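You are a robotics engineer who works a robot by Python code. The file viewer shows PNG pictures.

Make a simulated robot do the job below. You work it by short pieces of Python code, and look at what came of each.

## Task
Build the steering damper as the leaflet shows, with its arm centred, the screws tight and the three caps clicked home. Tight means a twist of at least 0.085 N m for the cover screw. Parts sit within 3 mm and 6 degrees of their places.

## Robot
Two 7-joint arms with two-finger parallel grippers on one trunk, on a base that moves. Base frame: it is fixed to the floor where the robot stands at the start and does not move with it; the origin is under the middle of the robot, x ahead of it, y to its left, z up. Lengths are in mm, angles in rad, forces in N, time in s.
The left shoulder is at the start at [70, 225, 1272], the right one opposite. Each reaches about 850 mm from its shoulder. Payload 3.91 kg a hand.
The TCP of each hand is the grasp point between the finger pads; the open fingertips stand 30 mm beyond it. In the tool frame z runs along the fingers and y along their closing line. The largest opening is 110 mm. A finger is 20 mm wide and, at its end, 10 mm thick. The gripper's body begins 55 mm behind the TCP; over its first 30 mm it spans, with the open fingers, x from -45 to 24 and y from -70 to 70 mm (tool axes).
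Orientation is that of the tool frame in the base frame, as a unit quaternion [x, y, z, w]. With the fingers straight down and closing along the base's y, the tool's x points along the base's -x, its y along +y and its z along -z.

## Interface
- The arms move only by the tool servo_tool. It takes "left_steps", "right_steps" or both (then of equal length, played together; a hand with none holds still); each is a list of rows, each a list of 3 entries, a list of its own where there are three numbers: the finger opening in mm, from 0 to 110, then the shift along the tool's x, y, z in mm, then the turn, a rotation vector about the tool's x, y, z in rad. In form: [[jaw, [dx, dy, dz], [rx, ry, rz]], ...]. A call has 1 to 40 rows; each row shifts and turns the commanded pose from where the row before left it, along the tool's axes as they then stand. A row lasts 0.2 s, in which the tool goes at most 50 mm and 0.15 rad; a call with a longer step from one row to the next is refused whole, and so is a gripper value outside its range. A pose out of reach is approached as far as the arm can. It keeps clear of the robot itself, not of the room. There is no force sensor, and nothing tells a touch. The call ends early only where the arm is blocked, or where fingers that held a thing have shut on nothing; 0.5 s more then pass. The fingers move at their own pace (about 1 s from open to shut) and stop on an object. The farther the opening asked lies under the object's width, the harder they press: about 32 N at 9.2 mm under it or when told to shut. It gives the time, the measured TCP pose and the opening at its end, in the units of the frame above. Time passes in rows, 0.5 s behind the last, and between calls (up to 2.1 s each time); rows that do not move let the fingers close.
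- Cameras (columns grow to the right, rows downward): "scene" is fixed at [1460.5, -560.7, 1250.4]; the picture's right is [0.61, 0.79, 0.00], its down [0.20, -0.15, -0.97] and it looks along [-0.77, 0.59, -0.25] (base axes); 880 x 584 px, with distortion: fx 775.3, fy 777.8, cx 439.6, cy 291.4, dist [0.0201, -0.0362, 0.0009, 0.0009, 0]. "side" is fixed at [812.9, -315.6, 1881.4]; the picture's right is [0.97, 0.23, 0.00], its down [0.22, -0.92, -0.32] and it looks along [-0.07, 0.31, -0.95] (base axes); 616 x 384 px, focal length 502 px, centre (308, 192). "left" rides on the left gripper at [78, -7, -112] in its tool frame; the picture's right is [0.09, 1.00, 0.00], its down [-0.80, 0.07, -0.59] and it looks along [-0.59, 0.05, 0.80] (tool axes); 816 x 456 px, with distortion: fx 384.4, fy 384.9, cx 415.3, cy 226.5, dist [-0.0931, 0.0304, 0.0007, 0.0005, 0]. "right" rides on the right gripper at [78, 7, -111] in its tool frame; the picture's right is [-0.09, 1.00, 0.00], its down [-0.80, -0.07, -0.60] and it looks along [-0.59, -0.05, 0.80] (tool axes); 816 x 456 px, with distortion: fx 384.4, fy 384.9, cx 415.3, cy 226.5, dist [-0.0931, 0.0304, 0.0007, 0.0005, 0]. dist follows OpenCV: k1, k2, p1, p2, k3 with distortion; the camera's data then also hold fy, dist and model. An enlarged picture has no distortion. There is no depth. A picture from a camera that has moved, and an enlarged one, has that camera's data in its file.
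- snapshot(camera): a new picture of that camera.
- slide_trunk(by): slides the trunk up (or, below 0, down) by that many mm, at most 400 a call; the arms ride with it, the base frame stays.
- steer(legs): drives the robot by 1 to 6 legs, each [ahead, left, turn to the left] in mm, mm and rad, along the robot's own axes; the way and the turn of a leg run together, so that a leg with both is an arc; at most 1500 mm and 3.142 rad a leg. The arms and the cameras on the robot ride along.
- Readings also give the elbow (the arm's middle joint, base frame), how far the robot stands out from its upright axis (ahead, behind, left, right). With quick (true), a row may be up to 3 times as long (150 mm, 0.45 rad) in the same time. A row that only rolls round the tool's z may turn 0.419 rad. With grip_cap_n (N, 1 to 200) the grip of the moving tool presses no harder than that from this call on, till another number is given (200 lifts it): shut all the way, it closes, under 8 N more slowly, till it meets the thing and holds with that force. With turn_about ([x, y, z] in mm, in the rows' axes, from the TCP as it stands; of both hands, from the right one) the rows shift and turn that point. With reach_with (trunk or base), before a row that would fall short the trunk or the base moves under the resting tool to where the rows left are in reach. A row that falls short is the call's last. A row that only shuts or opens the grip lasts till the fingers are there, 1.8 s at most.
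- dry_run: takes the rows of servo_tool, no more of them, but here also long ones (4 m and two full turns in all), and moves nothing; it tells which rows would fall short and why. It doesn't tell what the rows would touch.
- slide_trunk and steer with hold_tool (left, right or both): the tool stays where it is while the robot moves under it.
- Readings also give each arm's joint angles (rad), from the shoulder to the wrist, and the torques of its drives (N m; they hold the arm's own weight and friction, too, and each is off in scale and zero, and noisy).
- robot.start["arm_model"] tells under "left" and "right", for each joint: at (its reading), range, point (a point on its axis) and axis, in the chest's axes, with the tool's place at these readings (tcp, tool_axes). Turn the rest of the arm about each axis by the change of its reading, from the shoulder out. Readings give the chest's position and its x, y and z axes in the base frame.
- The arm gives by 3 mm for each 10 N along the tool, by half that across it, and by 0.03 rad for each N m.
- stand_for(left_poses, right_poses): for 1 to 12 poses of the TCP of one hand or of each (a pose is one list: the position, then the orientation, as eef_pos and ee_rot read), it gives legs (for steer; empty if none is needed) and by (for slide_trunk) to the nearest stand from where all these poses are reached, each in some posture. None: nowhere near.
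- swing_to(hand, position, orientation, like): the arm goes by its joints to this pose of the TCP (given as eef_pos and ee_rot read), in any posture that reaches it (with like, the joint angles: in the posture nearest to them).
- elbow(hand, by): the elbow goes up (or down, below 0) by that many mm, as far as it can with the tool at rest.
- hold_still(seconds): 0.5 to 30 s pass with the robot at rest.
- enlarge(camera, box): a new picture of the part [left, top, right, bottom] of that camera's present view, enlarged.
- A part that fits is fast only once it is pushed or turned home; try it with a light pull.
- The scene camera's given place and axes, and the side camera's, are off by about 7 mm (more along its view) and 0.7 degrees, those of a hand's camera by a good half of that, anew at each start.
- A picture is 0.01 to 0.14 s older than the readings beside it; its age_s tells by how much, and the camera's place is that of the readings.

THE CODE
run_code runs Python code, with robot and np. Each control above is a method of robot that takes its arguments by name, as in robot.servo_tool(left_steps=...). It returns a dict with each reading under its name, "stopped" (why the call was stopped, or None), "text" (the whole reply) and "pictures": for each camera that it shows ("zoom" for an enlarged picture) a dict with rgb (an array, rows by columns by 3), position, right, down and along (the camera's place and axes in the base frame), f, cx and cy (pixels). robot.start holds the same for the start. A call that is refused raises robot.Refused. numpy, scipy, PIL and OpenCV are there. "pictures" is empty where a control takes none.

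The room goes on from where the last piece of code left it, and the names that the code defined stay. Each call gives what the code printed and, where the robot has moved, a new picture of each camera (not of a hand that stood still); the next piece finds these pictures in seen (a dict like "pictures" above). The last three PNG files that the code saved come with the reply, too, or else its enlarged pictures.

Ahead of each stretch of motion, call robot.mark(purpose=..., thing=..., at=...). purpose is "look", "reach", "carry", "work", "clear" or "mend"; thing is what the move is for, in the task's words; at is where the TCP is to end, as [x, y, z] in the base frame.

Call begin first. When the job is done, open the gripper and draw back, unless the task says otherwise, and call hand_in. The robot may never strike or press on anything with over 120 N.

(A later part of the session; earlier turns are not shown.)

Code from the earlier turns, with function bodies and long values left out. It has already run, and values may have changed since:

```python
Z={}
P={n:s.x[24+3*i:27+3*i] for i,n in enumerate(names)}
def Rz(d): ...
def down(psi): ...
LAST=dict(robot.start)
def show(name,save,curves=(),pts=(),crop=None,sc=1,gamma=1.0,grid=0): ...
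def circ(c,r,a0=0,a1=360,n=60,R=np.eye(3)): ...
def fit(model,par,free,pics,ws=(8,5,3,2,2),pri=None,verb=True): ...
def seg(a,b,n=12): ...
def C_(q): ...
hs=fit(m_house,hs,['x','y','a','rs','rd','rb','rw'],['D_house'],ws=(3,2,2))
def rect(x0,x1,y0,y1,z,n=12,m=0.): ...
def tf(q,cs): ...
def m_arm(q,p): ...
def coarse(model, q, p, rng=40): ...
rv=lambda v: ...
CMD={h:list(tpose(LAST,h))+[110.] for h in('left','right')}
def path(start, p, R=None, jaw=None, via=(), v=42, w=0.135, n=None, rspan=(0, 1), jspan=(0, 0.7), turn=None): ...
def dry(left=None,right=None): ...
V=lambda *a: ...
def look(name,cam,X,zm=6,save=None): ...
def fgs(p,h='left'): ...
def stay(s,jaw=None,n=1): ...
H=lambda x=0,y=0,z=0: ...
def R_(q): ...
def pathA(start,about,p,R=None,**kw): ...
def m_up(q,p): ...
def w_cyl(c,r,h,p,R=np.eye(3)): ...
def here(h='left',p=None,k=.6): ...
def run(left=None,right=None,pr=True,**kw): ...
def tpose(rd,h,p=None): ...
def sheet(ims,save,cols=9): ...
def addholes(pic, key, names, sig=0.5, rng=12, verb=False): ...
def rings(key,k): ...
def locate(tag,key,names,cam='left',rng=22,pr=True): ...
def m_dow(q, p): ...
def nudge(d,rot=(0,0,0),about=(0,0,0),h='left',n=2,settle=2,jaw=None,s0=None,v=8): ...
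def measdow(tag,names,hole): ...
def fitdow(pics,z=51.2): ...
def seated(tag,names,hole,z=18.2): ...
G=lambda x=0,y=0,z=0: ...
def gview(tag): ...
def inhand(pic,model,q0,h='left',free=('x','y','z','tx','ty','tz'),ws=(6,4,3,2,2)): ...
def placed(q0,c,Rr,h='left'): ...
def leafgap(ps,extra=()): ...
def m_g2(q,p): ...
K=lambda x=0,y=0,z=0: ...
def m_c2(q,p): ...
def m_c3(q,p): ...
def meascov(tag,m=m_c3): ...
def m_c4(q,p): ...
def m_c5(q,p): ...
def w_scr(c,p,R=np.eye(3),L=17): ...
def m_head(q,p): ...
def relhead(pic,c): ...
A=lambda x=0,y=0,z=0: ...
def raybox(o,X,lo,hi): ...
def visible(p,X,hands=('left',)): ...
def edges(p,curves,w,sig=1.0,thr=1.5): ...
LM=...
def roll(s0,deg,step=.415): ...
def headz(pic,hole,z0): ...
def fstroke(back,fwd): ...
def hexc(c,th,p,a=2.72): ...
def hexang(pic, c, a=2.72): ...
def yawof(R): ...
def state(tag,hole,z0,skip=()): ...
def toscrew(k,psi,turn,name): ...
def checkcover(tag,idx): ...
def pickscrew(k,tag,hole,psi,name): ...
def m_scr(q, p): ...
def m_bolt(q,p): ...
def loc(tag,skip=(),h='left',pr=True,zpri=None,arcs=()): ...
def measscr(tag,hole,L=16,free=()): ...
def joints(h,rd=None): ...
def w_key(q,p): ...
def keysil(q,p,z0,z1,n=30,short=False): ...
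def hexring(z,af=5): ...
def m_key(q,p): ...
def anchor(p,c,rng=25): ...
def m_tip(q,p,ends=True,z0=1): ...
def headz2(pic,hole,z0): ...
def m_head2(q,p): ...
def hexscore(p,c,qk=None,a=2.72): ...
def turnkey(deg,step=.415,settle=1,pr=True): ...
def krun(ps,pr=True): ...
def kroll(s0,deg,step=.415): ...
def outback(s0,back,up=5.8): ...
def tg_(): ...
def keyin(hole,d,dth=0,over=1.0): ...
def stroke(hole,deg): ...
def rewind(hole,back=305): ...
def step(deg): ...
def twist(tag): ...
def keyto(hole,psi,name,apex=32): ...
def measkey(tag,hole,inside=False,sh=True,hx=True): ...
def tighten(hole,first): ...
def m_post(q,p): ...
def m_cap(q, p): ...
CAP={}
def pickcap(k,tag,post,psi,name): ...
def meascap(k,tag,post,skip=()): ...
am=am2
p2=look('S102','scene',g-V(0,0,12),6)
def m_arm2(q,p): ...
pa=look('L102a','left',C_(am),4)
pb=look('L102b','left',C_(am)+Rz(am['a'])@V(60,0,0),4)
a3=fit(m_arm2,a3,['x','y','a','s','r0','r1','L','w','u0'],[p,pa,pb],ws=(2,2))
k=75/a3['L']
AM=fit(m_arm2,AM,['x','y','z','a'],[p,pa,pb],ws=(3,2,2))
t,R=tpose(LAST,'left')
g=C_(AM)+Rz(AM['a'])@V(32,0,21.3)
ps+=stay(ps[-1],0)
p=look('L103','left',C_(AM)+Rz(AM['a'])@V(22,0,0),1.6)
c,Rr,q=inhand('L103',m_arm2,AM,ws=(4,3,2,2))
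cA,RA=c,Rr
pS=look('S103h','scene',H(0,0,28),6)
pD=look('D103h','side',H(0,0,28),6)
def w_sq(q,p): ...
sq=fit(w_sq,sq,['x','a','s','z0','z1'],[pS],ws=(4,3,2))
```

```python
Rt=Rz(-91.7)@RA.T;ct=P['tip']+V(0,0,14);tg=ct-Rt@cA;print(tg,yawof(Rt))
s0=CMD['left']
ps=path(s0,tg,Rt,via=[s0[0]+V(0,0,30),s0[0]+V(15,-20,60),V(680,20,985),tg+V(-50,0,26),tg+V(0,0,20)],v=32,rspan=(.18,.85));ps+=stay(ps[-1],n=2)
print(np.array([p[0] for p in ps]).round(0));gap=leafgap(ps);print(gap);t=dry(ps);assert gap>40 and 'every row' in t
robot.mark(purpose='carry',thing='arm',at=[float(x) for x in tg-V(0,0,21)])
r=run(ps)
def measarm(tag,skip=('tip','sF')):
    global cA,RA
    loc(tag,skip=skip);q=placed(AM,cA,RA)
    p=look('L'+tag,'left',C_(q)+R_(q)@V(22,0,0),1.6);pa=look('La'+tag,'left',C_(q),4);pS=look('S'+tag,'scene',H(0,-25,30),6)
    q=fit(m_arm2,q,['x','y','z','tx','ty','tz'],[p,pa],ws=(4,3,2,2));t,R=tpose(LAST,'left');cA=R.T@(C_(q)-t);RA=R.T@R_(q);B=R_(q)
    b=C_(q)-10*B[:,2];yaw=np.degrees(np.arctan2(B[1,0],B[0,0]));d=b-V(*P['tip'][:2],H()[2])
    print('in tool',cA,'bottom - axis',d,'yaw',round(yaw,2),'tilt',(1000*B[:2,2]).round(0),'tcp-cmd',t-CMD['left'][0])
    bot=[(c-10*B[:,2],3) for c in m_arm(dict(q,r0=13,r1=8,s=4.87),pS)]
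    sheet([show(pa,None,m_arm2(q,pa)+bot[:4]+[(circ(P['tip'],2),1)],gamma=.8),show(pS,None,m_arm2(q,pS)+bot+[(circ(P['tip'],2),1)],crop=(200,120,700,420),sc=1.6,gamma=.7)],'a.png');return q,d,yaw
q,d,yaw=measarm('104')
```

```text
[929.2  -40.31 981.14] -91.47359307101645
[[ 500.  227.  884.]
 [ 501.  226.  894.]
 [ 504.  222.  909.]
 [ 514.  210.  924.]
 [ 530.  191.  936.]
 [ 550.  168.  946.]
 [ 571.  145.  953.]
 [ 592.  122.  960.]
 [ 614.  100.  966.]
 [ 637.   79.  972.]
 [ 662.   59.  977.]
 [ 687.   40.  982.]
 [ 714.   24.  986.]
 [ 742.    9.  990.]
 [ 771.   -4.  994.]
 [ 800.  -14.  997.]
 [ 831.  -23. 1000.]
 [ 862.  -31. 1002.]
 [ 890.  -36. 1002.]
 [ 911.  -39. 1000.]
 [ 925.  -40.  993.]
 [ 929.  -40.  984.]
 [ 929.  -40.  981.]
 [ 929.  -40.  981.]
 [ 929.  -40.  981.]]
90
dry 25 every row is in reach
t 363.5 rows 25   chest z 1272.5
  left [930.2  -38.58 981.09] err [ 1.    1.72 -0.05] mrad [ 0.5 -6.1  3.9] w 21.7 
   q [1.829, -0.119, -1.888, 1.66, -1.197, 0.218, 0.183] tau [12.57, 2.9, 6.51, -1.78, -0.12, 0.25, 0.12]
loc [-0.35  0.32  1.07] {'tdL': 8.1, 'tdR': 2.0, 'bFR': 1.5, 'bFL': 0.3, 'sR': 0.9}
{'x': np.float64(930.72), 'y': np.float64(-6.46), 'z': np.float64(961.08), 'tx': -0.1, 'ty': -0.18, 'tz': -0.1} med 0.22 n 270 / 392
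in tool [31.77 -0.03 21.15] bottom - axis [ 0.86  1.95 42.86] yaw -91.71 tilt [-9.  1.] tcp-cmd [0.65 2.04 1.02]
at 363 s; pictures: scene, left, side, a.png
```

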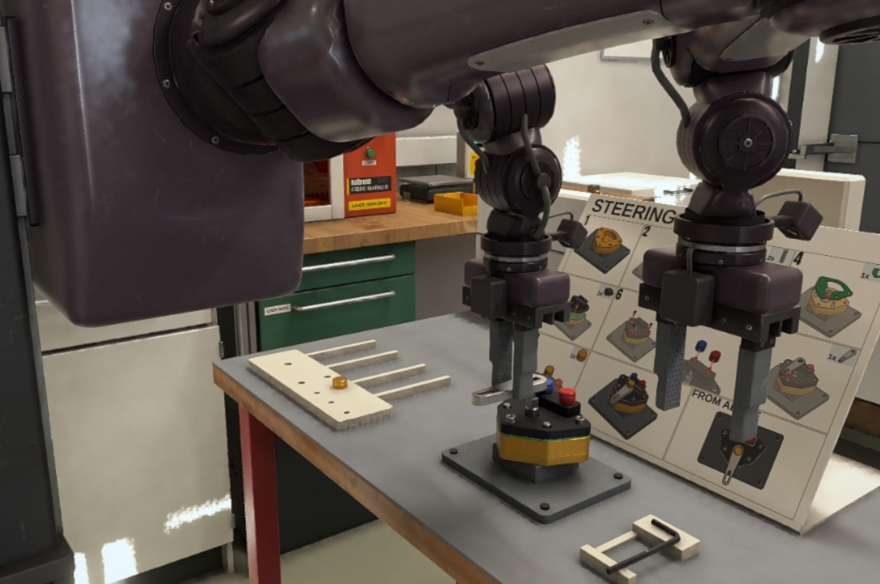

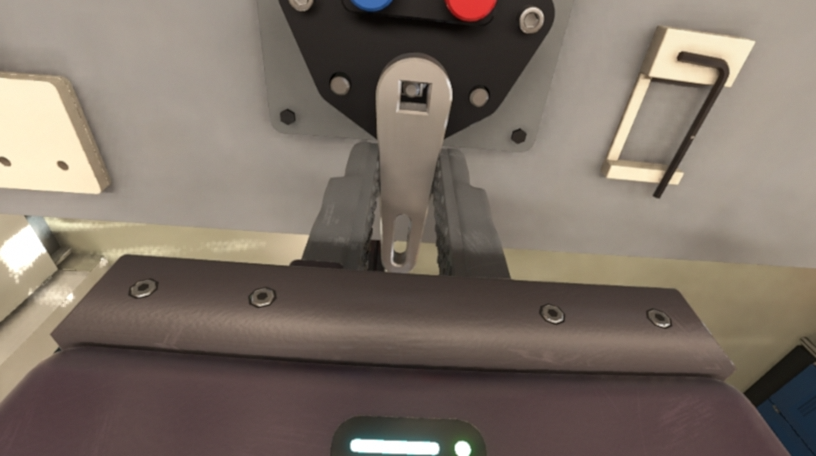

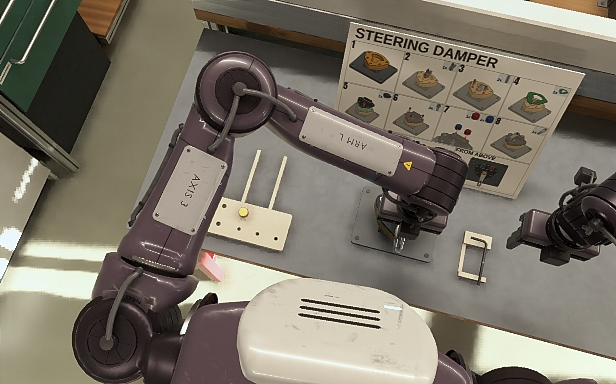

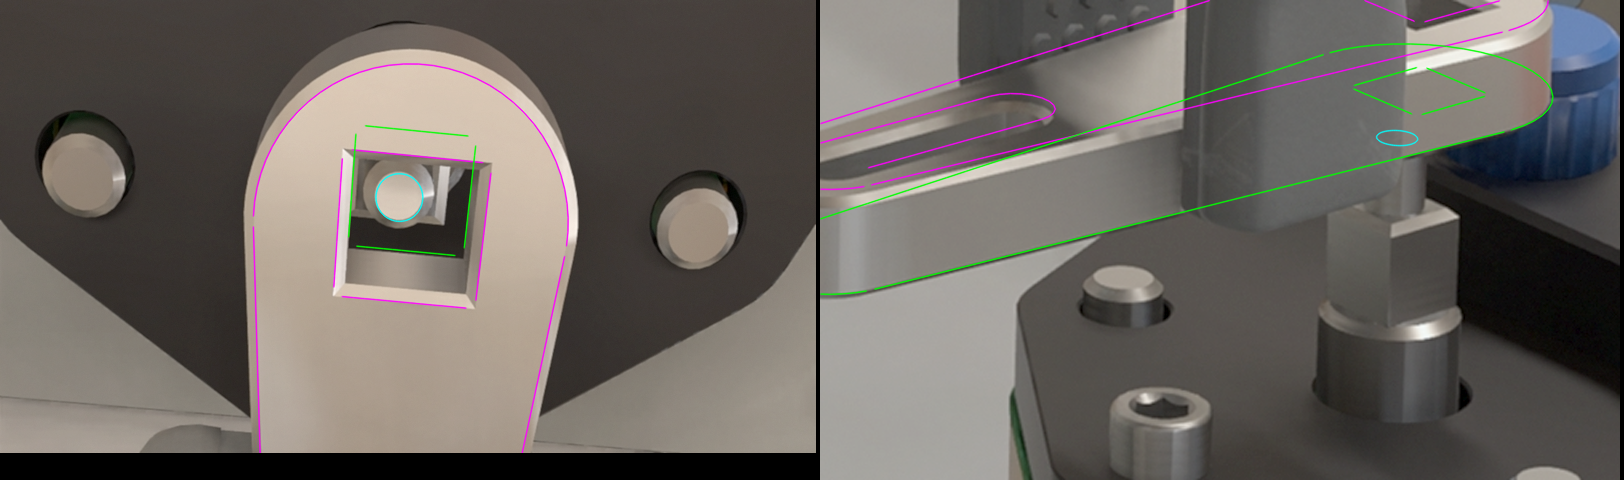

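```python
CMD['left'][0]=tpose(LAST,'left')[0].copy()
ps=nudge(V(-d[0],-d[1],-3),rot=(0,.006,0),about=cA+V(0,0,10),n=1,settle=0);ps+=nudge(V(0,0,32.5-d[2]+3),n=2,settle=1,s0=ps[-1]);r=run(ps);q,d,yaw=measarm('105',skip=('sF','tdL'))
```

```text
t 364.7 rows 4   chest z 1272.5
  left [929.81 -40.16 972.01] err [0.64 0.05 0.21] mrad [-3.5  1.8  3.6] w 21.7 
   q [1.812, -0.133, -1.906, 1.648, -1.194, 0.211, 0.182] tau [12.2, 3.95, 6.78, -1.37, -0.12, 0.02, 0.18]
loc [-0.84 -0.14  0.06] {'tdR': 0.8, 'tip': 0.2, 'bFR': 1.4, 'bFL': 1.4, 'sR': 0.3}
{'x': np.float64(929.52), 'y': np.float64(-8.59), 'z': np.float64(950.84), 'tx': -0.02, 'ty': -0.12, 'tz': -0.0} med 0.21 n 278 / 392
in tool [31.76 -0.02 21.17] bottom - axis [-0.47 -0.22 32.63] yaw -91.66 tilt [3. 5.] tcp-cmd [-0.21 -0.09  0.27]
at 365 s; pictures: scene, left, side, a.png
```

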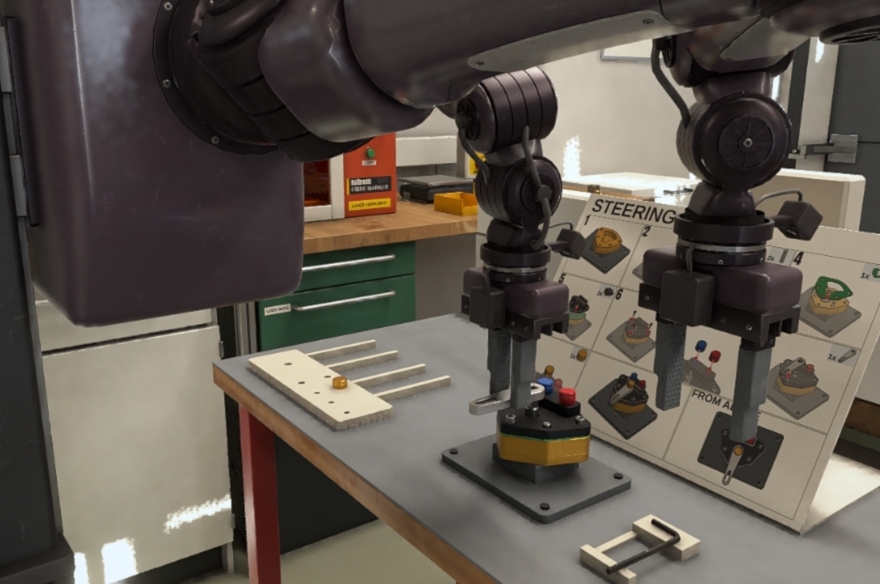

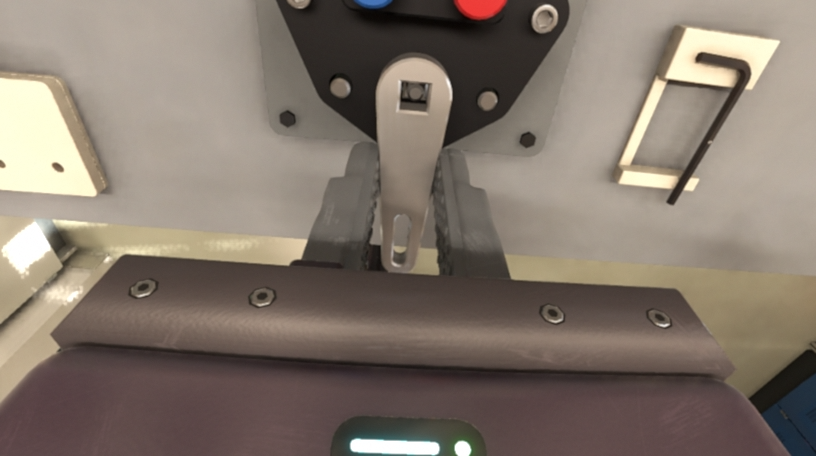

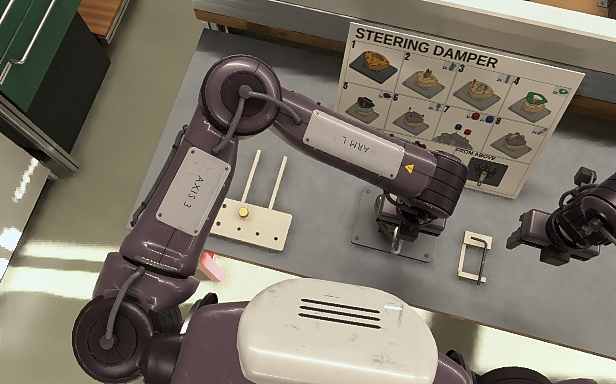

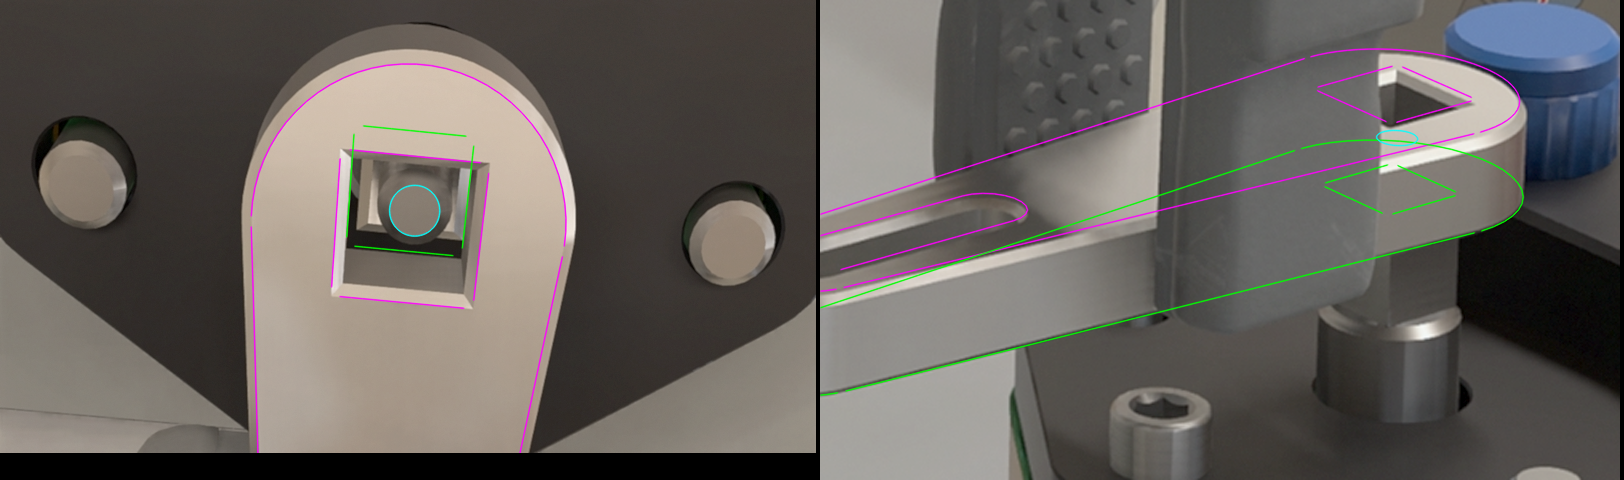

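```python
CMD['left'][0]=tpose(LAST,'left')[0].copy()
ps=nudge(V(-d[0],-d[1],-1.5),n=1,settle=0);ps+=nudge(V(0,0,20.5-d[2]+1.5),n=4,settle=1,s0=ps[-1]);r=run(ps);q,d,yaw=measarm('106',skip=('sF','tdL'))
```

```text
t 365.9 rows 6   chest z 1272.1
  left [929.64 -39.62 960.1 ] err [0.2  0.46 0.15] mrad [-1.9  2.7  3. ] w 21.7 
   q [1.805, -0.148, -1.937, 1.635, -1.164, 0.206, 0.185] tau [11.39, 2.53, 6.12, -1.73, 0.16, 0.03, 0.04]
loc [ 0.19 -0.18  0.54] {'tdR': 1.5, 'tip': 2.0, 'bFR': 1.5, 'bFL': 1.0, 'sR': 0.8}
{'x': np.float64(930.38), 'y': np.float64(-8.11), 'z': np.float64(939.36), 'tx': -0.02, 'ty': -0.21, 'tz': -0.01} med 0.21 n 280 / 392
in tool [31.71 -0.01 21.27] bottom - axis [ 0.44  0.28 21.15] yaw -91.67 tilt [-1.  3.] tcp-cmd [0.39 0.28 0.69]
at 366 s; pictures: scene, left, side, a.png
```

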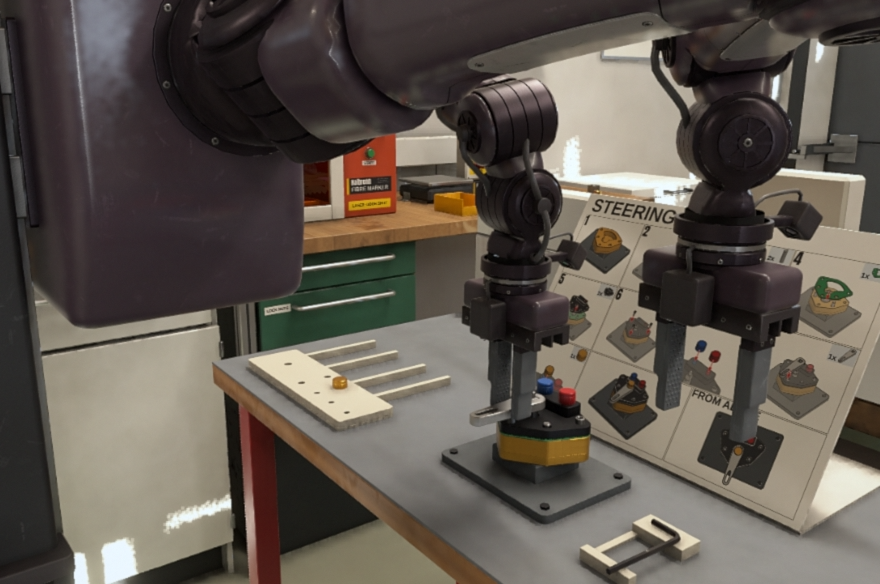

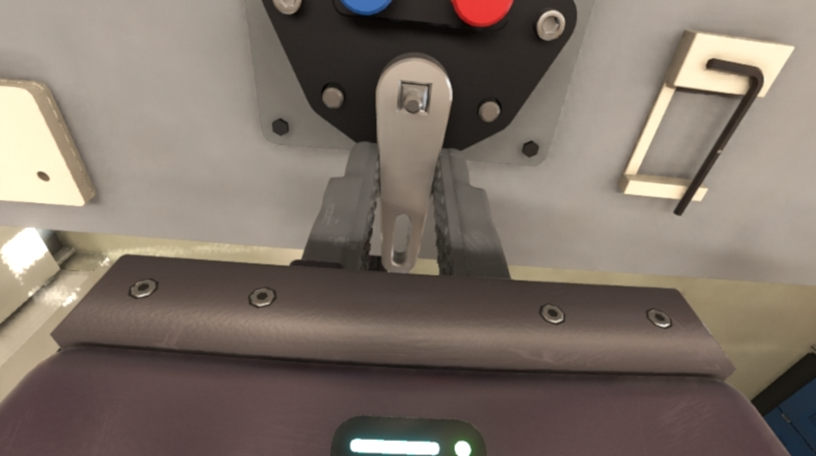

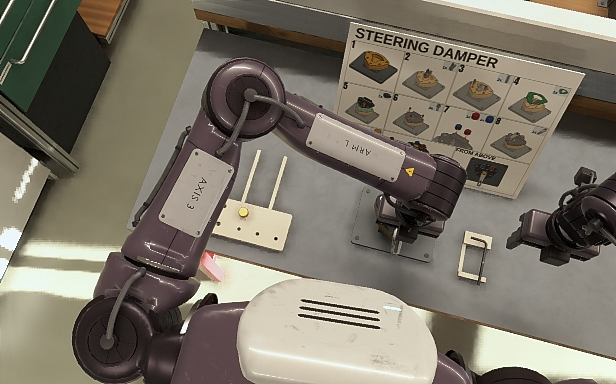

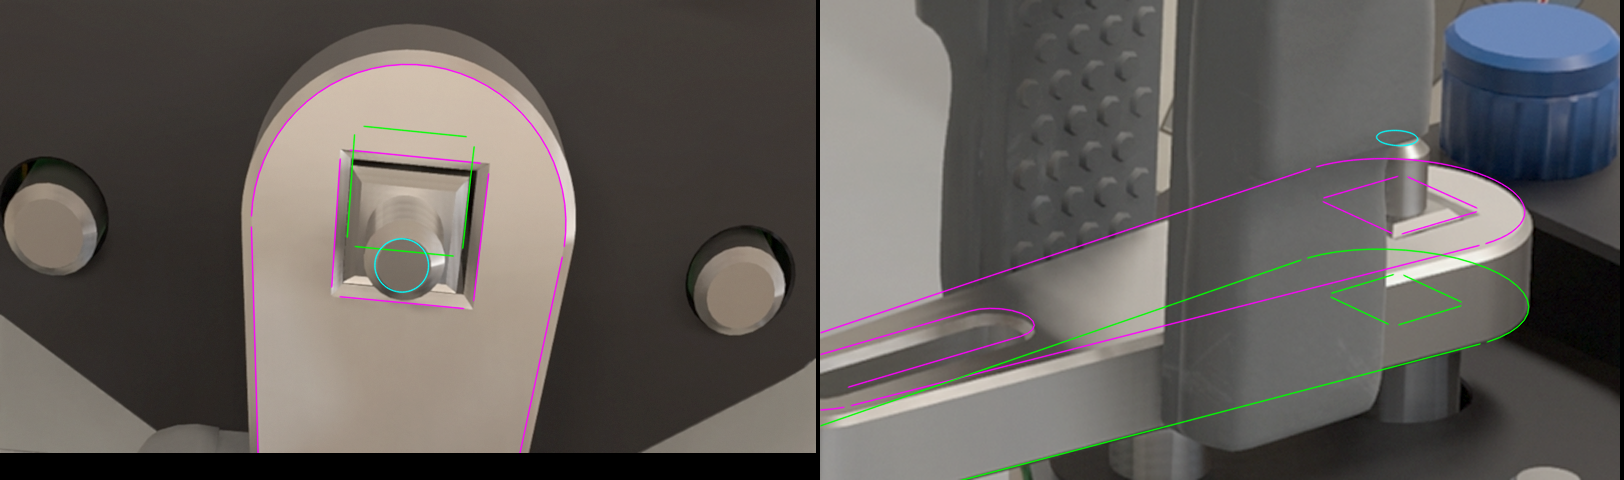

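```python
s0=[CMD['left'][0],CMD['left'][1],36];tg=V(613.7,-57.7,914)
ps=path(s0,tg,down(-65),36,via=[s0[0]+V(0,0,35),s0[0]+V(0,0,50),s0[0]+V(-50,-5,50),V(730,-52,980),tg+V(20,1,52),tg+V(0,0,30)],v=36,rspan=(.25,.85));ps+=stay(ps[-1],n=2)
print(np.array([p[0] for p in ps]).round(0));gap=leafgap(ps);print(gap);t=dry(ps);assert gap>40 and 'every row' in t
robot.mark(purpose='clear',thing='arm',at=[float(x) for x in s0[0]+V(0,0,30)])
r=run(stay(CMD['left'],36));q,d,yaw=measarm('107',skip=('sF','tdL'))
```

```text
[[ 929.  -40.  965.]
 [ 929.  -40.  980.]
 [ 924.  -41. 1005.]
 [ 892.  -43. 1008.]
 [ 858.  -46. 1004.]
 [ 825.  -47.  999.]
 [ 792.  -49.  993.]
 [ 759.  -51.  986.]
 [ 726.  -52.  980.]
 [ 693.  -54.  975.]
 [ 660.  -55.  968.]
 [ 630.  -57.  955.]
 [ 616.  -58.  934.]
 [ 614.  -58.  919.]
 [ 614.  -58.  914.]
 [ 614.  -58.  914.]
 [ 614.  -58.  914.]]
151
dry 17 every row is in reach
t 366.7 rows 1   chest z 1272.1
  left [931.06 -40.63 957.97] err [ 1.62 -0.55 -1.97] mrad [-3.9  4.1  2.9] w 36.8 
   q [1.801, -0.148, -1.939, 1.635, -1.162, 0.202, 0.187] tau [12.0, 3.89, 6.67, -1.16, -0.17, 0.2, 0.12]
loc [-1.07  0.43  0.62] {'tdR': 1.3, 'tip': 0.8, 'bFR': 1.5, 'bFL': 1.3, 'sR': 0.6}
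{'x': np.float64(930.33), 'y': np.float64(-9.08), 'z': np.float64(935.58), 'tx': -0.43, 'ty': -4.66, 'tz': -0.25} med 0.51 n 210 / 392
in tool [31.17 -0.16 22.96] bottom - axis [ 1.18 -0.8  17.39] yaw -91.97 tilt [-80.  13.] tcp-cmd [ 0.55 -0.12 -1.36]
at 367 s; pictures: scene, left, side, a.png
```

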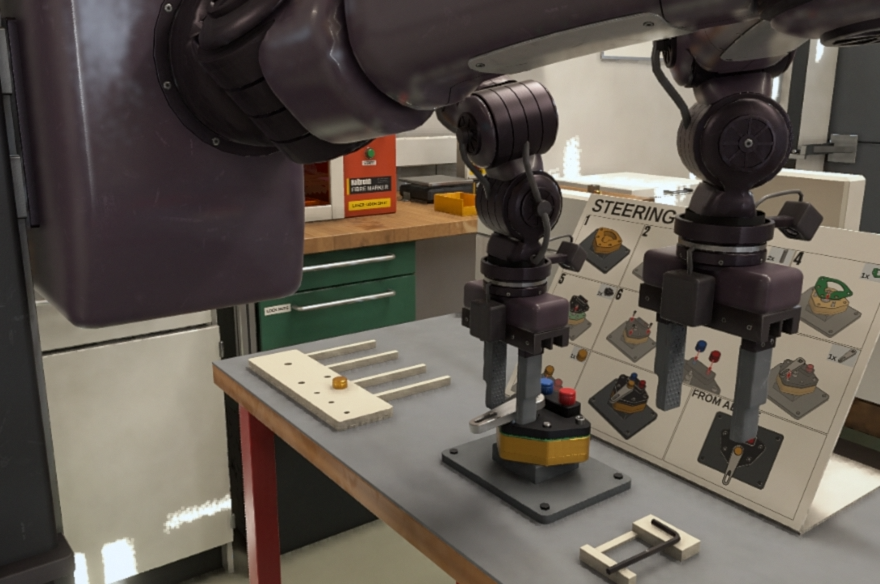

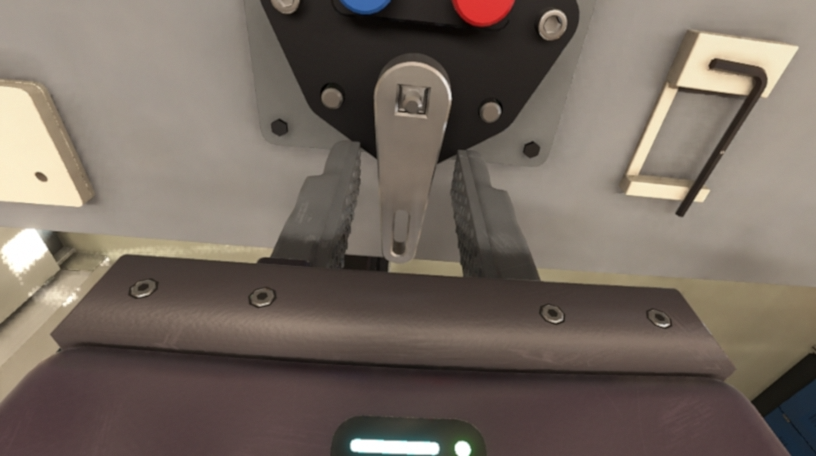

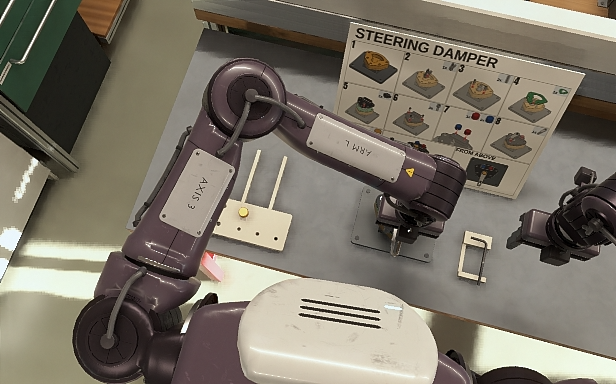

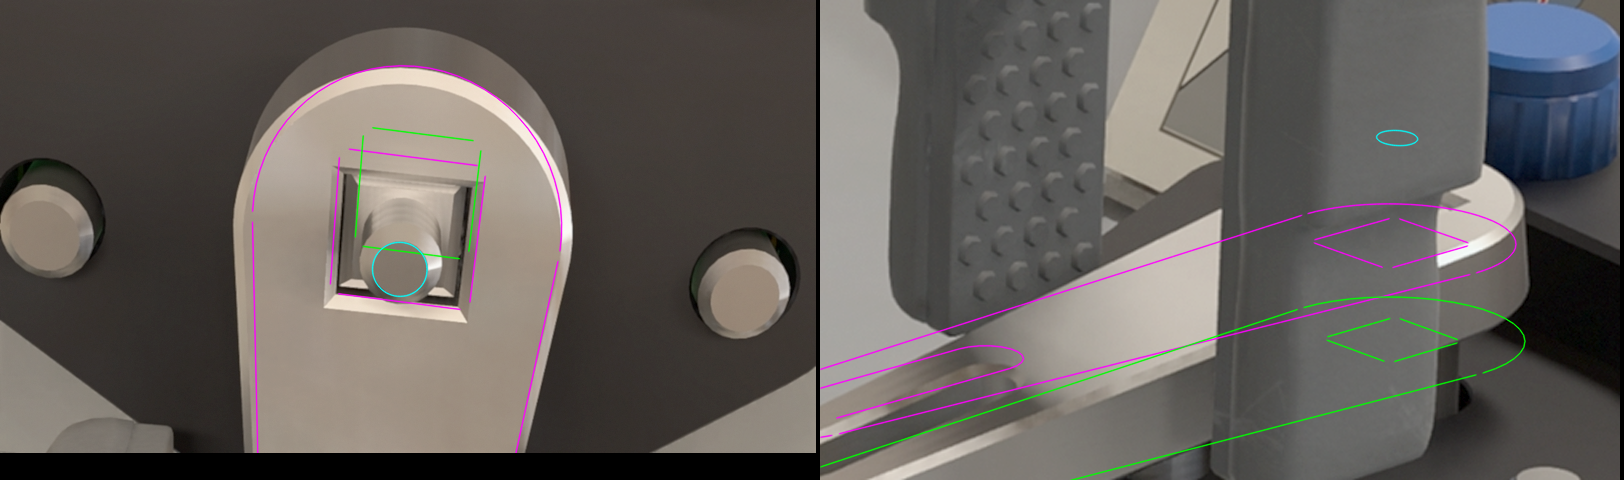

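```python
q0=dict(AM,x=930.0,y=-8.7,z=939.9,a=0,B=rv(V(np.radians(5.5),0,0))@Rz(-91.7),tx=0,ty=0,tz=0)
p,pa,pS=Z['L107'],Z['La107'],Z['S107']
q=fit(m_arm2,q0,['x','y','z','tx','ty','tz'],[p,pa],ws=(4,3,2,2));B=R_(q);print(C_(q)-H(),np.degrees(B[:2,2]),np.degrees(np.arctan2(B[1,0],B[0,0])))
bot=[(c-10*B[:,2],3) for c in m_arm(dict(q,r0=13,r1=8,s=4.87),pS)]
sheet([show(pa,None,m_arm2(q,pa)),show(p,None,m_arm2(q,p))],'a.png');show(pS,'b.png',m_arm2(q,pS)+bot,sc=1.8,gamma=.7)
```

```text
{'x': 930.03, 'y': -8.91, 'z': 939.88, 'tx': 0.89, 'ty': -1.51, 'tz': -0.17} med 0.21 n 283 / 392
[-0.19 -0.48 31.67] [-1.52 -6.37] -91.72233936514057
at 367 s; pictures: a.png, b.png
```

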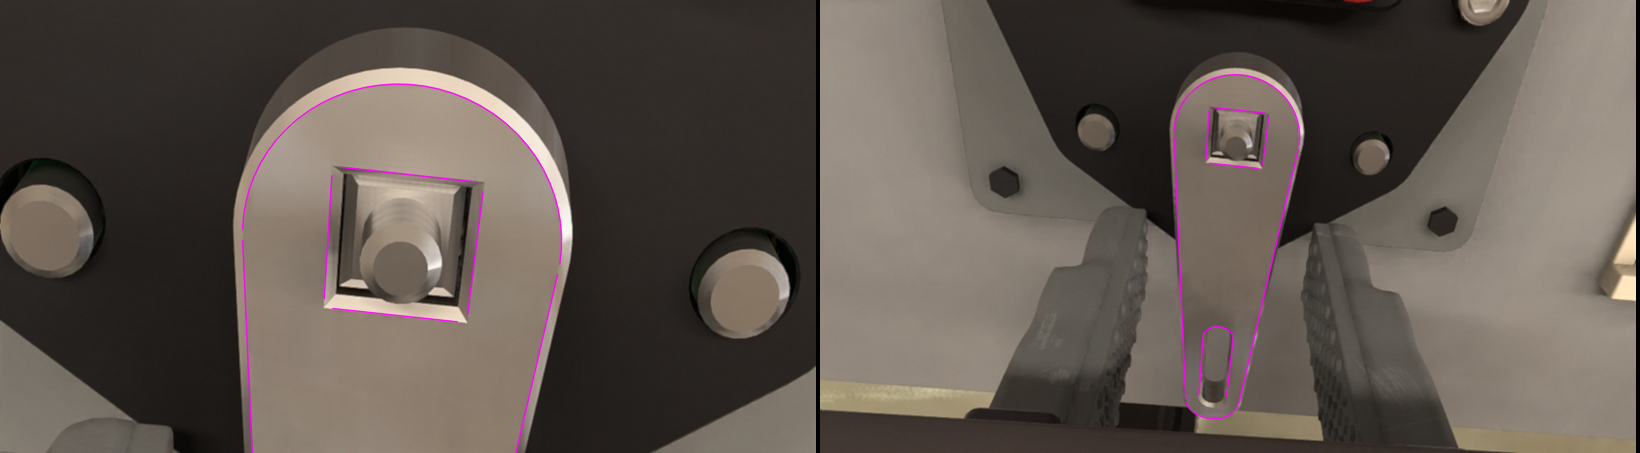

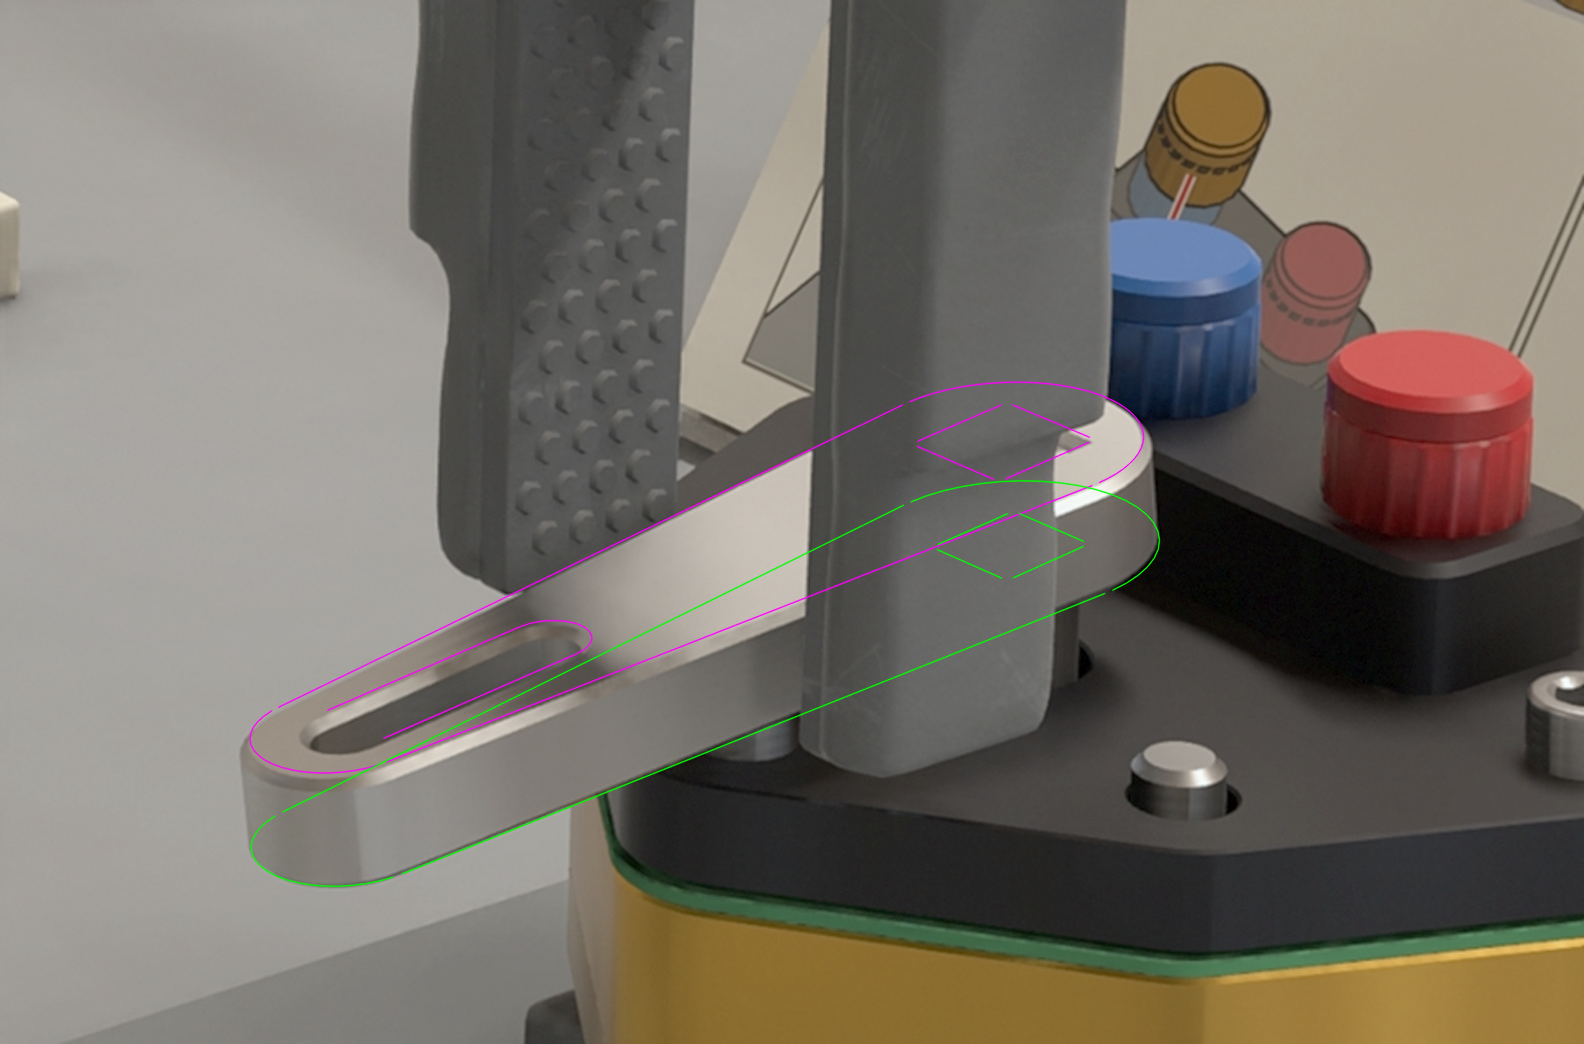

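```python
ARMQ=q
robot.mark(purpose='reach',thing='gold cap',at=[613.7,-57.7,896.0])
r=run(ps)
q=CAP['gold'];p=look('L108','left',C_(q),4);q2=fit(m_cap,coarse(m_cap,q,p,22),['x','y'],[p],ws=(3,2));q3=fit(m_cap,q2,['x','y','z'],[p],ws=(3,2))
p2=look('S108','scene',C_(q),6);pS=look('S108h','scene',H(0,-25,30),6);pD=look('D108h','side',H(0,-25,30),6)
sheet([show(p,None,m_cap(q2,p)),show(p2,None,m_cap(q,p2)+fgs(p2),crop=(290,140,590,400),sc=2)],'a.png');print(C_(q2)-tpose(LAST,'left')[0])
sheet([show(pS,None,m_arm2(ARMQ,pS)+[(circ(P['tip'],2),1)]),show(pD,None,m_arm2(ARMQ,pD)+[(circ(P['tip'],2),1)],sc=1.5)],'b.png')
```

```text
t 370.2 rows 17   chest z 1270.8
  left [611.81 -57.71 914.01] err [-1.89 -0.01  0.01] mrad [-4.9  1.6 -0.3] w 36.8 
   q [1.775, 0.937, -2.176, 2.206, -1.143, -0.154, 0.059] tau [10.36, -1.24, 5.67, 1.66, -0.22, 0.21, 0.18]
{'x': np.float64(613.13), 'y': np.float64(-57.76)} med 0.19 n 72 / 84
{'x': np.float64(613.21), 'y': np.float64(-57.89), 'z': 874.84} med 0.15 n 72 / 84
[  1.31  -0.05 -38.89]
at 370 s; pictures: scene, left, side, a.png, b.png
```

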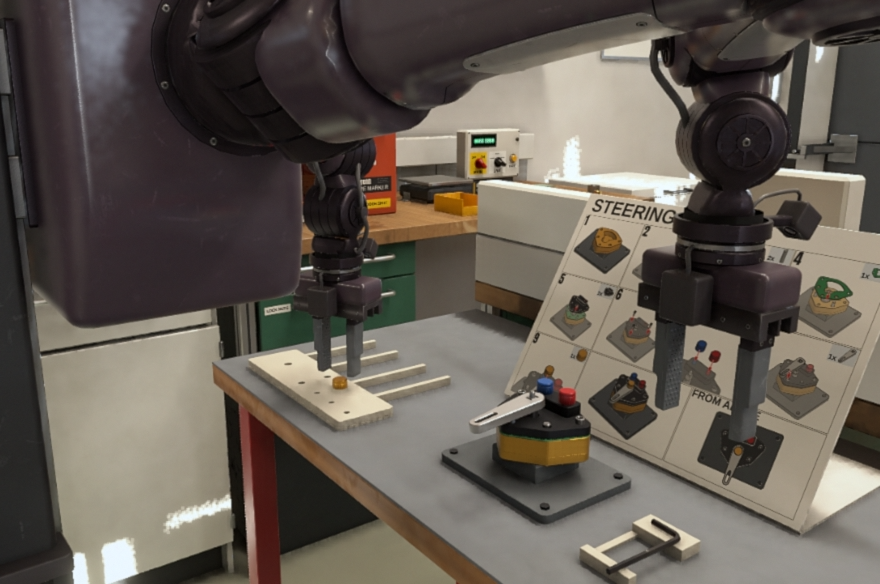

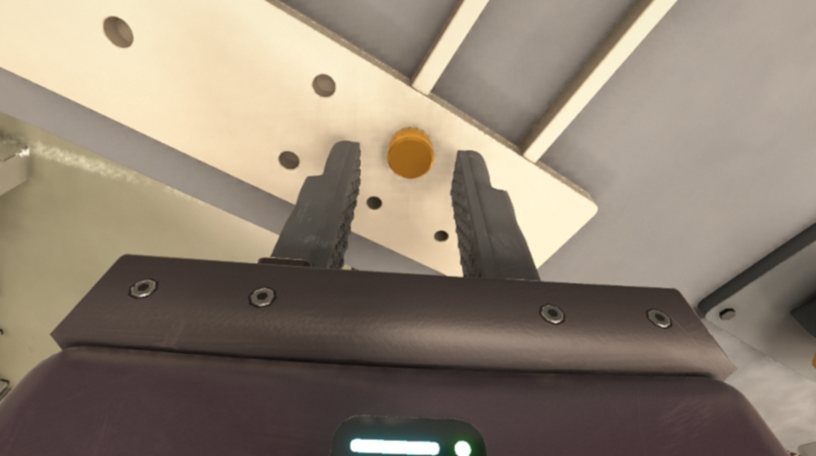

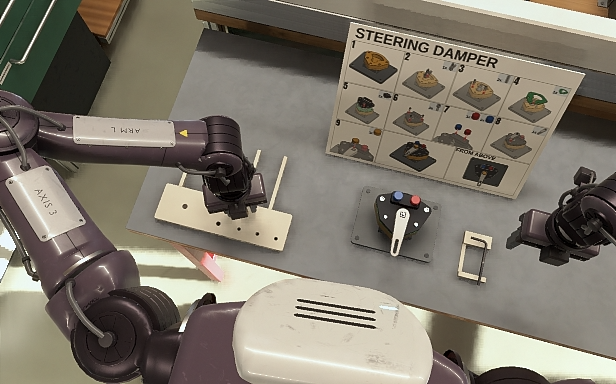

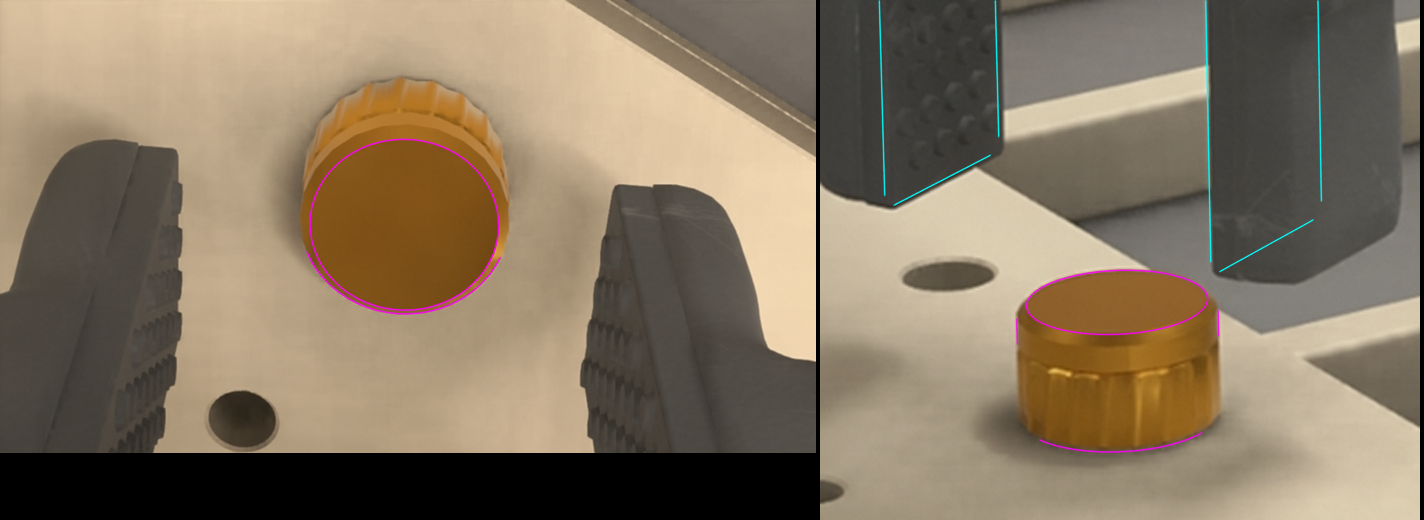

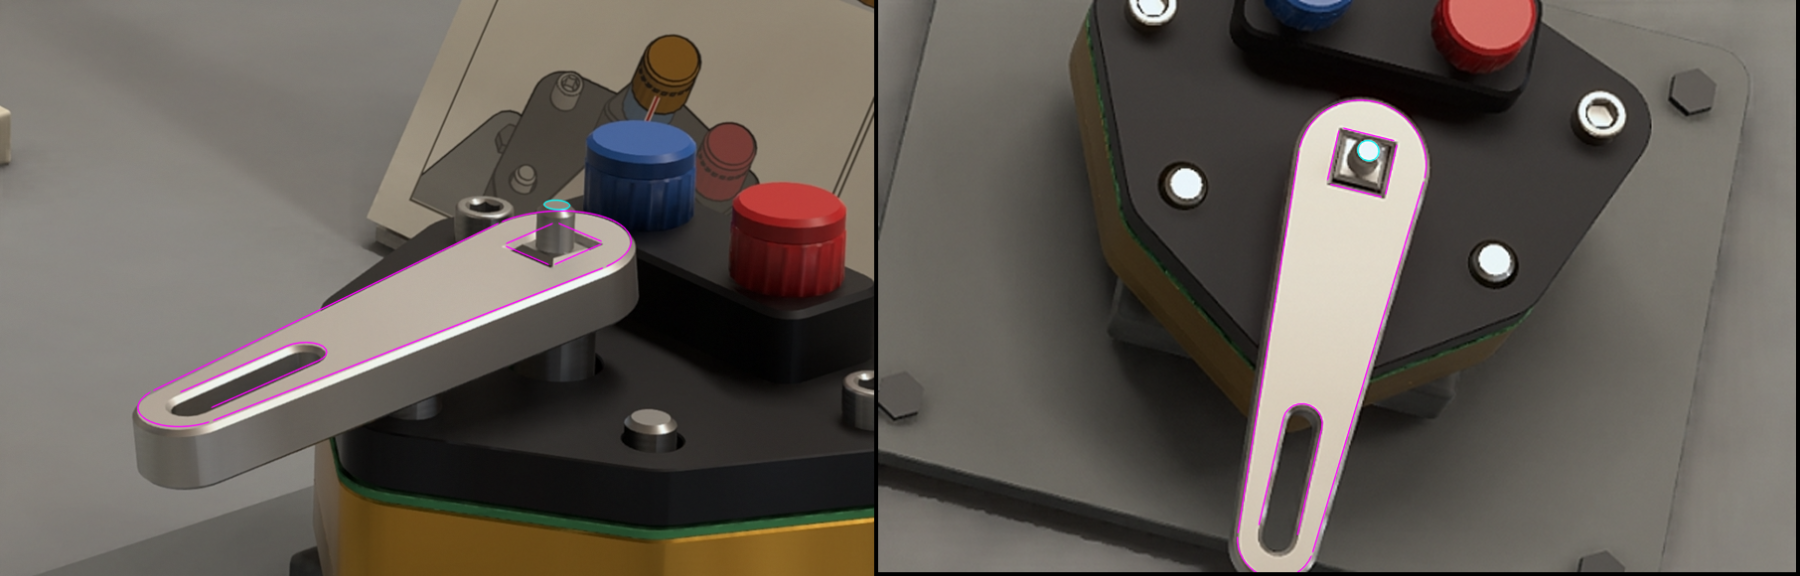

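```python
r=pickcap('gold','108','tip',-65,'gold cap');q,d=meascap('gold','109','tip',skip=('sF',))
```

```text
pick [  1.31  -0.05 -17.89]
w 18.6
t 375.2 rows 16   chest z 1273.1
  left [931.56  -8.   982.9 ] err [ 1.61  0.42 -1.04] mrad [ 2.6 -3.4  1.7] w 18.6 
   q [1.854, -0.129, -1.93, 1.571, -1.168, 0.274, 0.569] tau [12.74, 3.61, 6.37, -2.15, -0.16, 0.16, 0.08]
loc [-1.37 -0.2   0.57] {'tdL': 0.6, 'bRR': 0.6, 'bFL': 3.4, 'sR': 0.4, 'sL': 1.6}
top in tool [ 1.01 -0.06 20.1 ] bottom - post top [-0.13  1.29  4.93] tilt [ -5. -10.] tcp-cmd [ 0.24  0.22 -0.47]
at 375 s; pictures: scene, left, side, a.png
```

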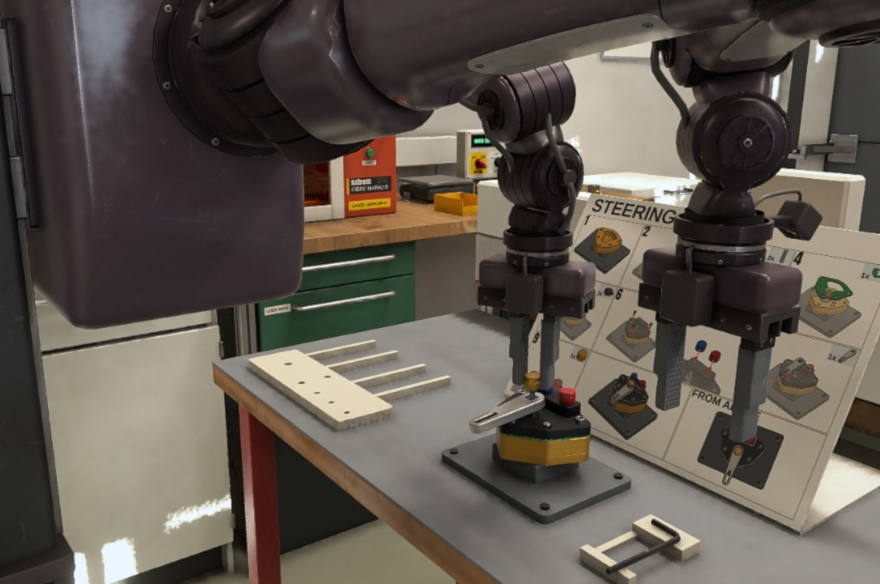

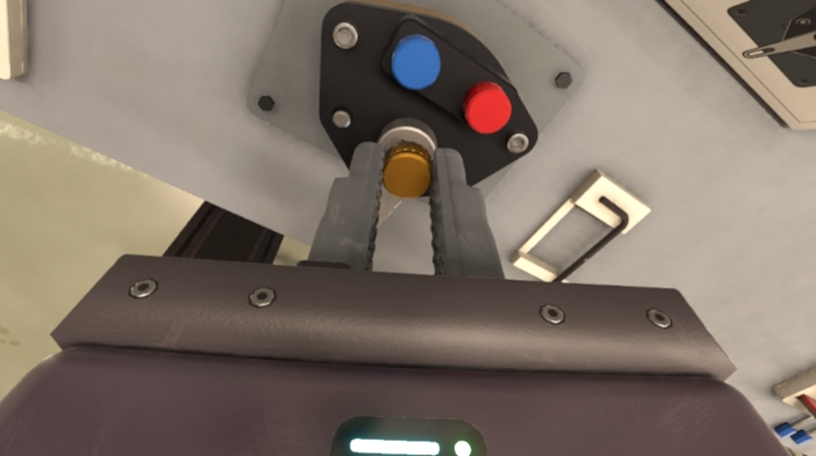

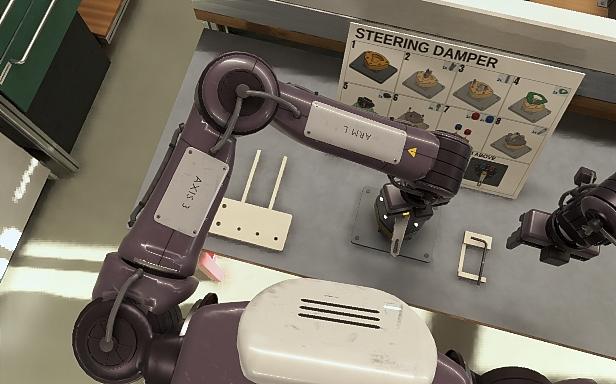

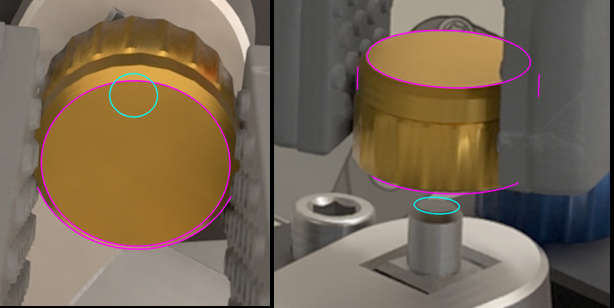

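```python
pS=Z['S109'];pL=Z['L109']
sheet([show(pS,None,[],crop=(360,185,520,345),sc=5,gamma=.7),show(pS,None,m_cap(q,pS)+[(circ(P['tip'],2),1)]+[(c,3) for c in tf(q,[circ((0,0,-q['h']),10)])],crop=(360,185,520,345),sc=5,gamma=.7)],'a.png')
show(pL,'b.png',m_cap(q,pL)+[(c,3) for c in tf(q,[circ((0,0,-q['h']),10)])],crop=(270,40,550,330),sc=3,gamma=.8)
```

```text
at 375 s; pictures: a.png, b.png
```

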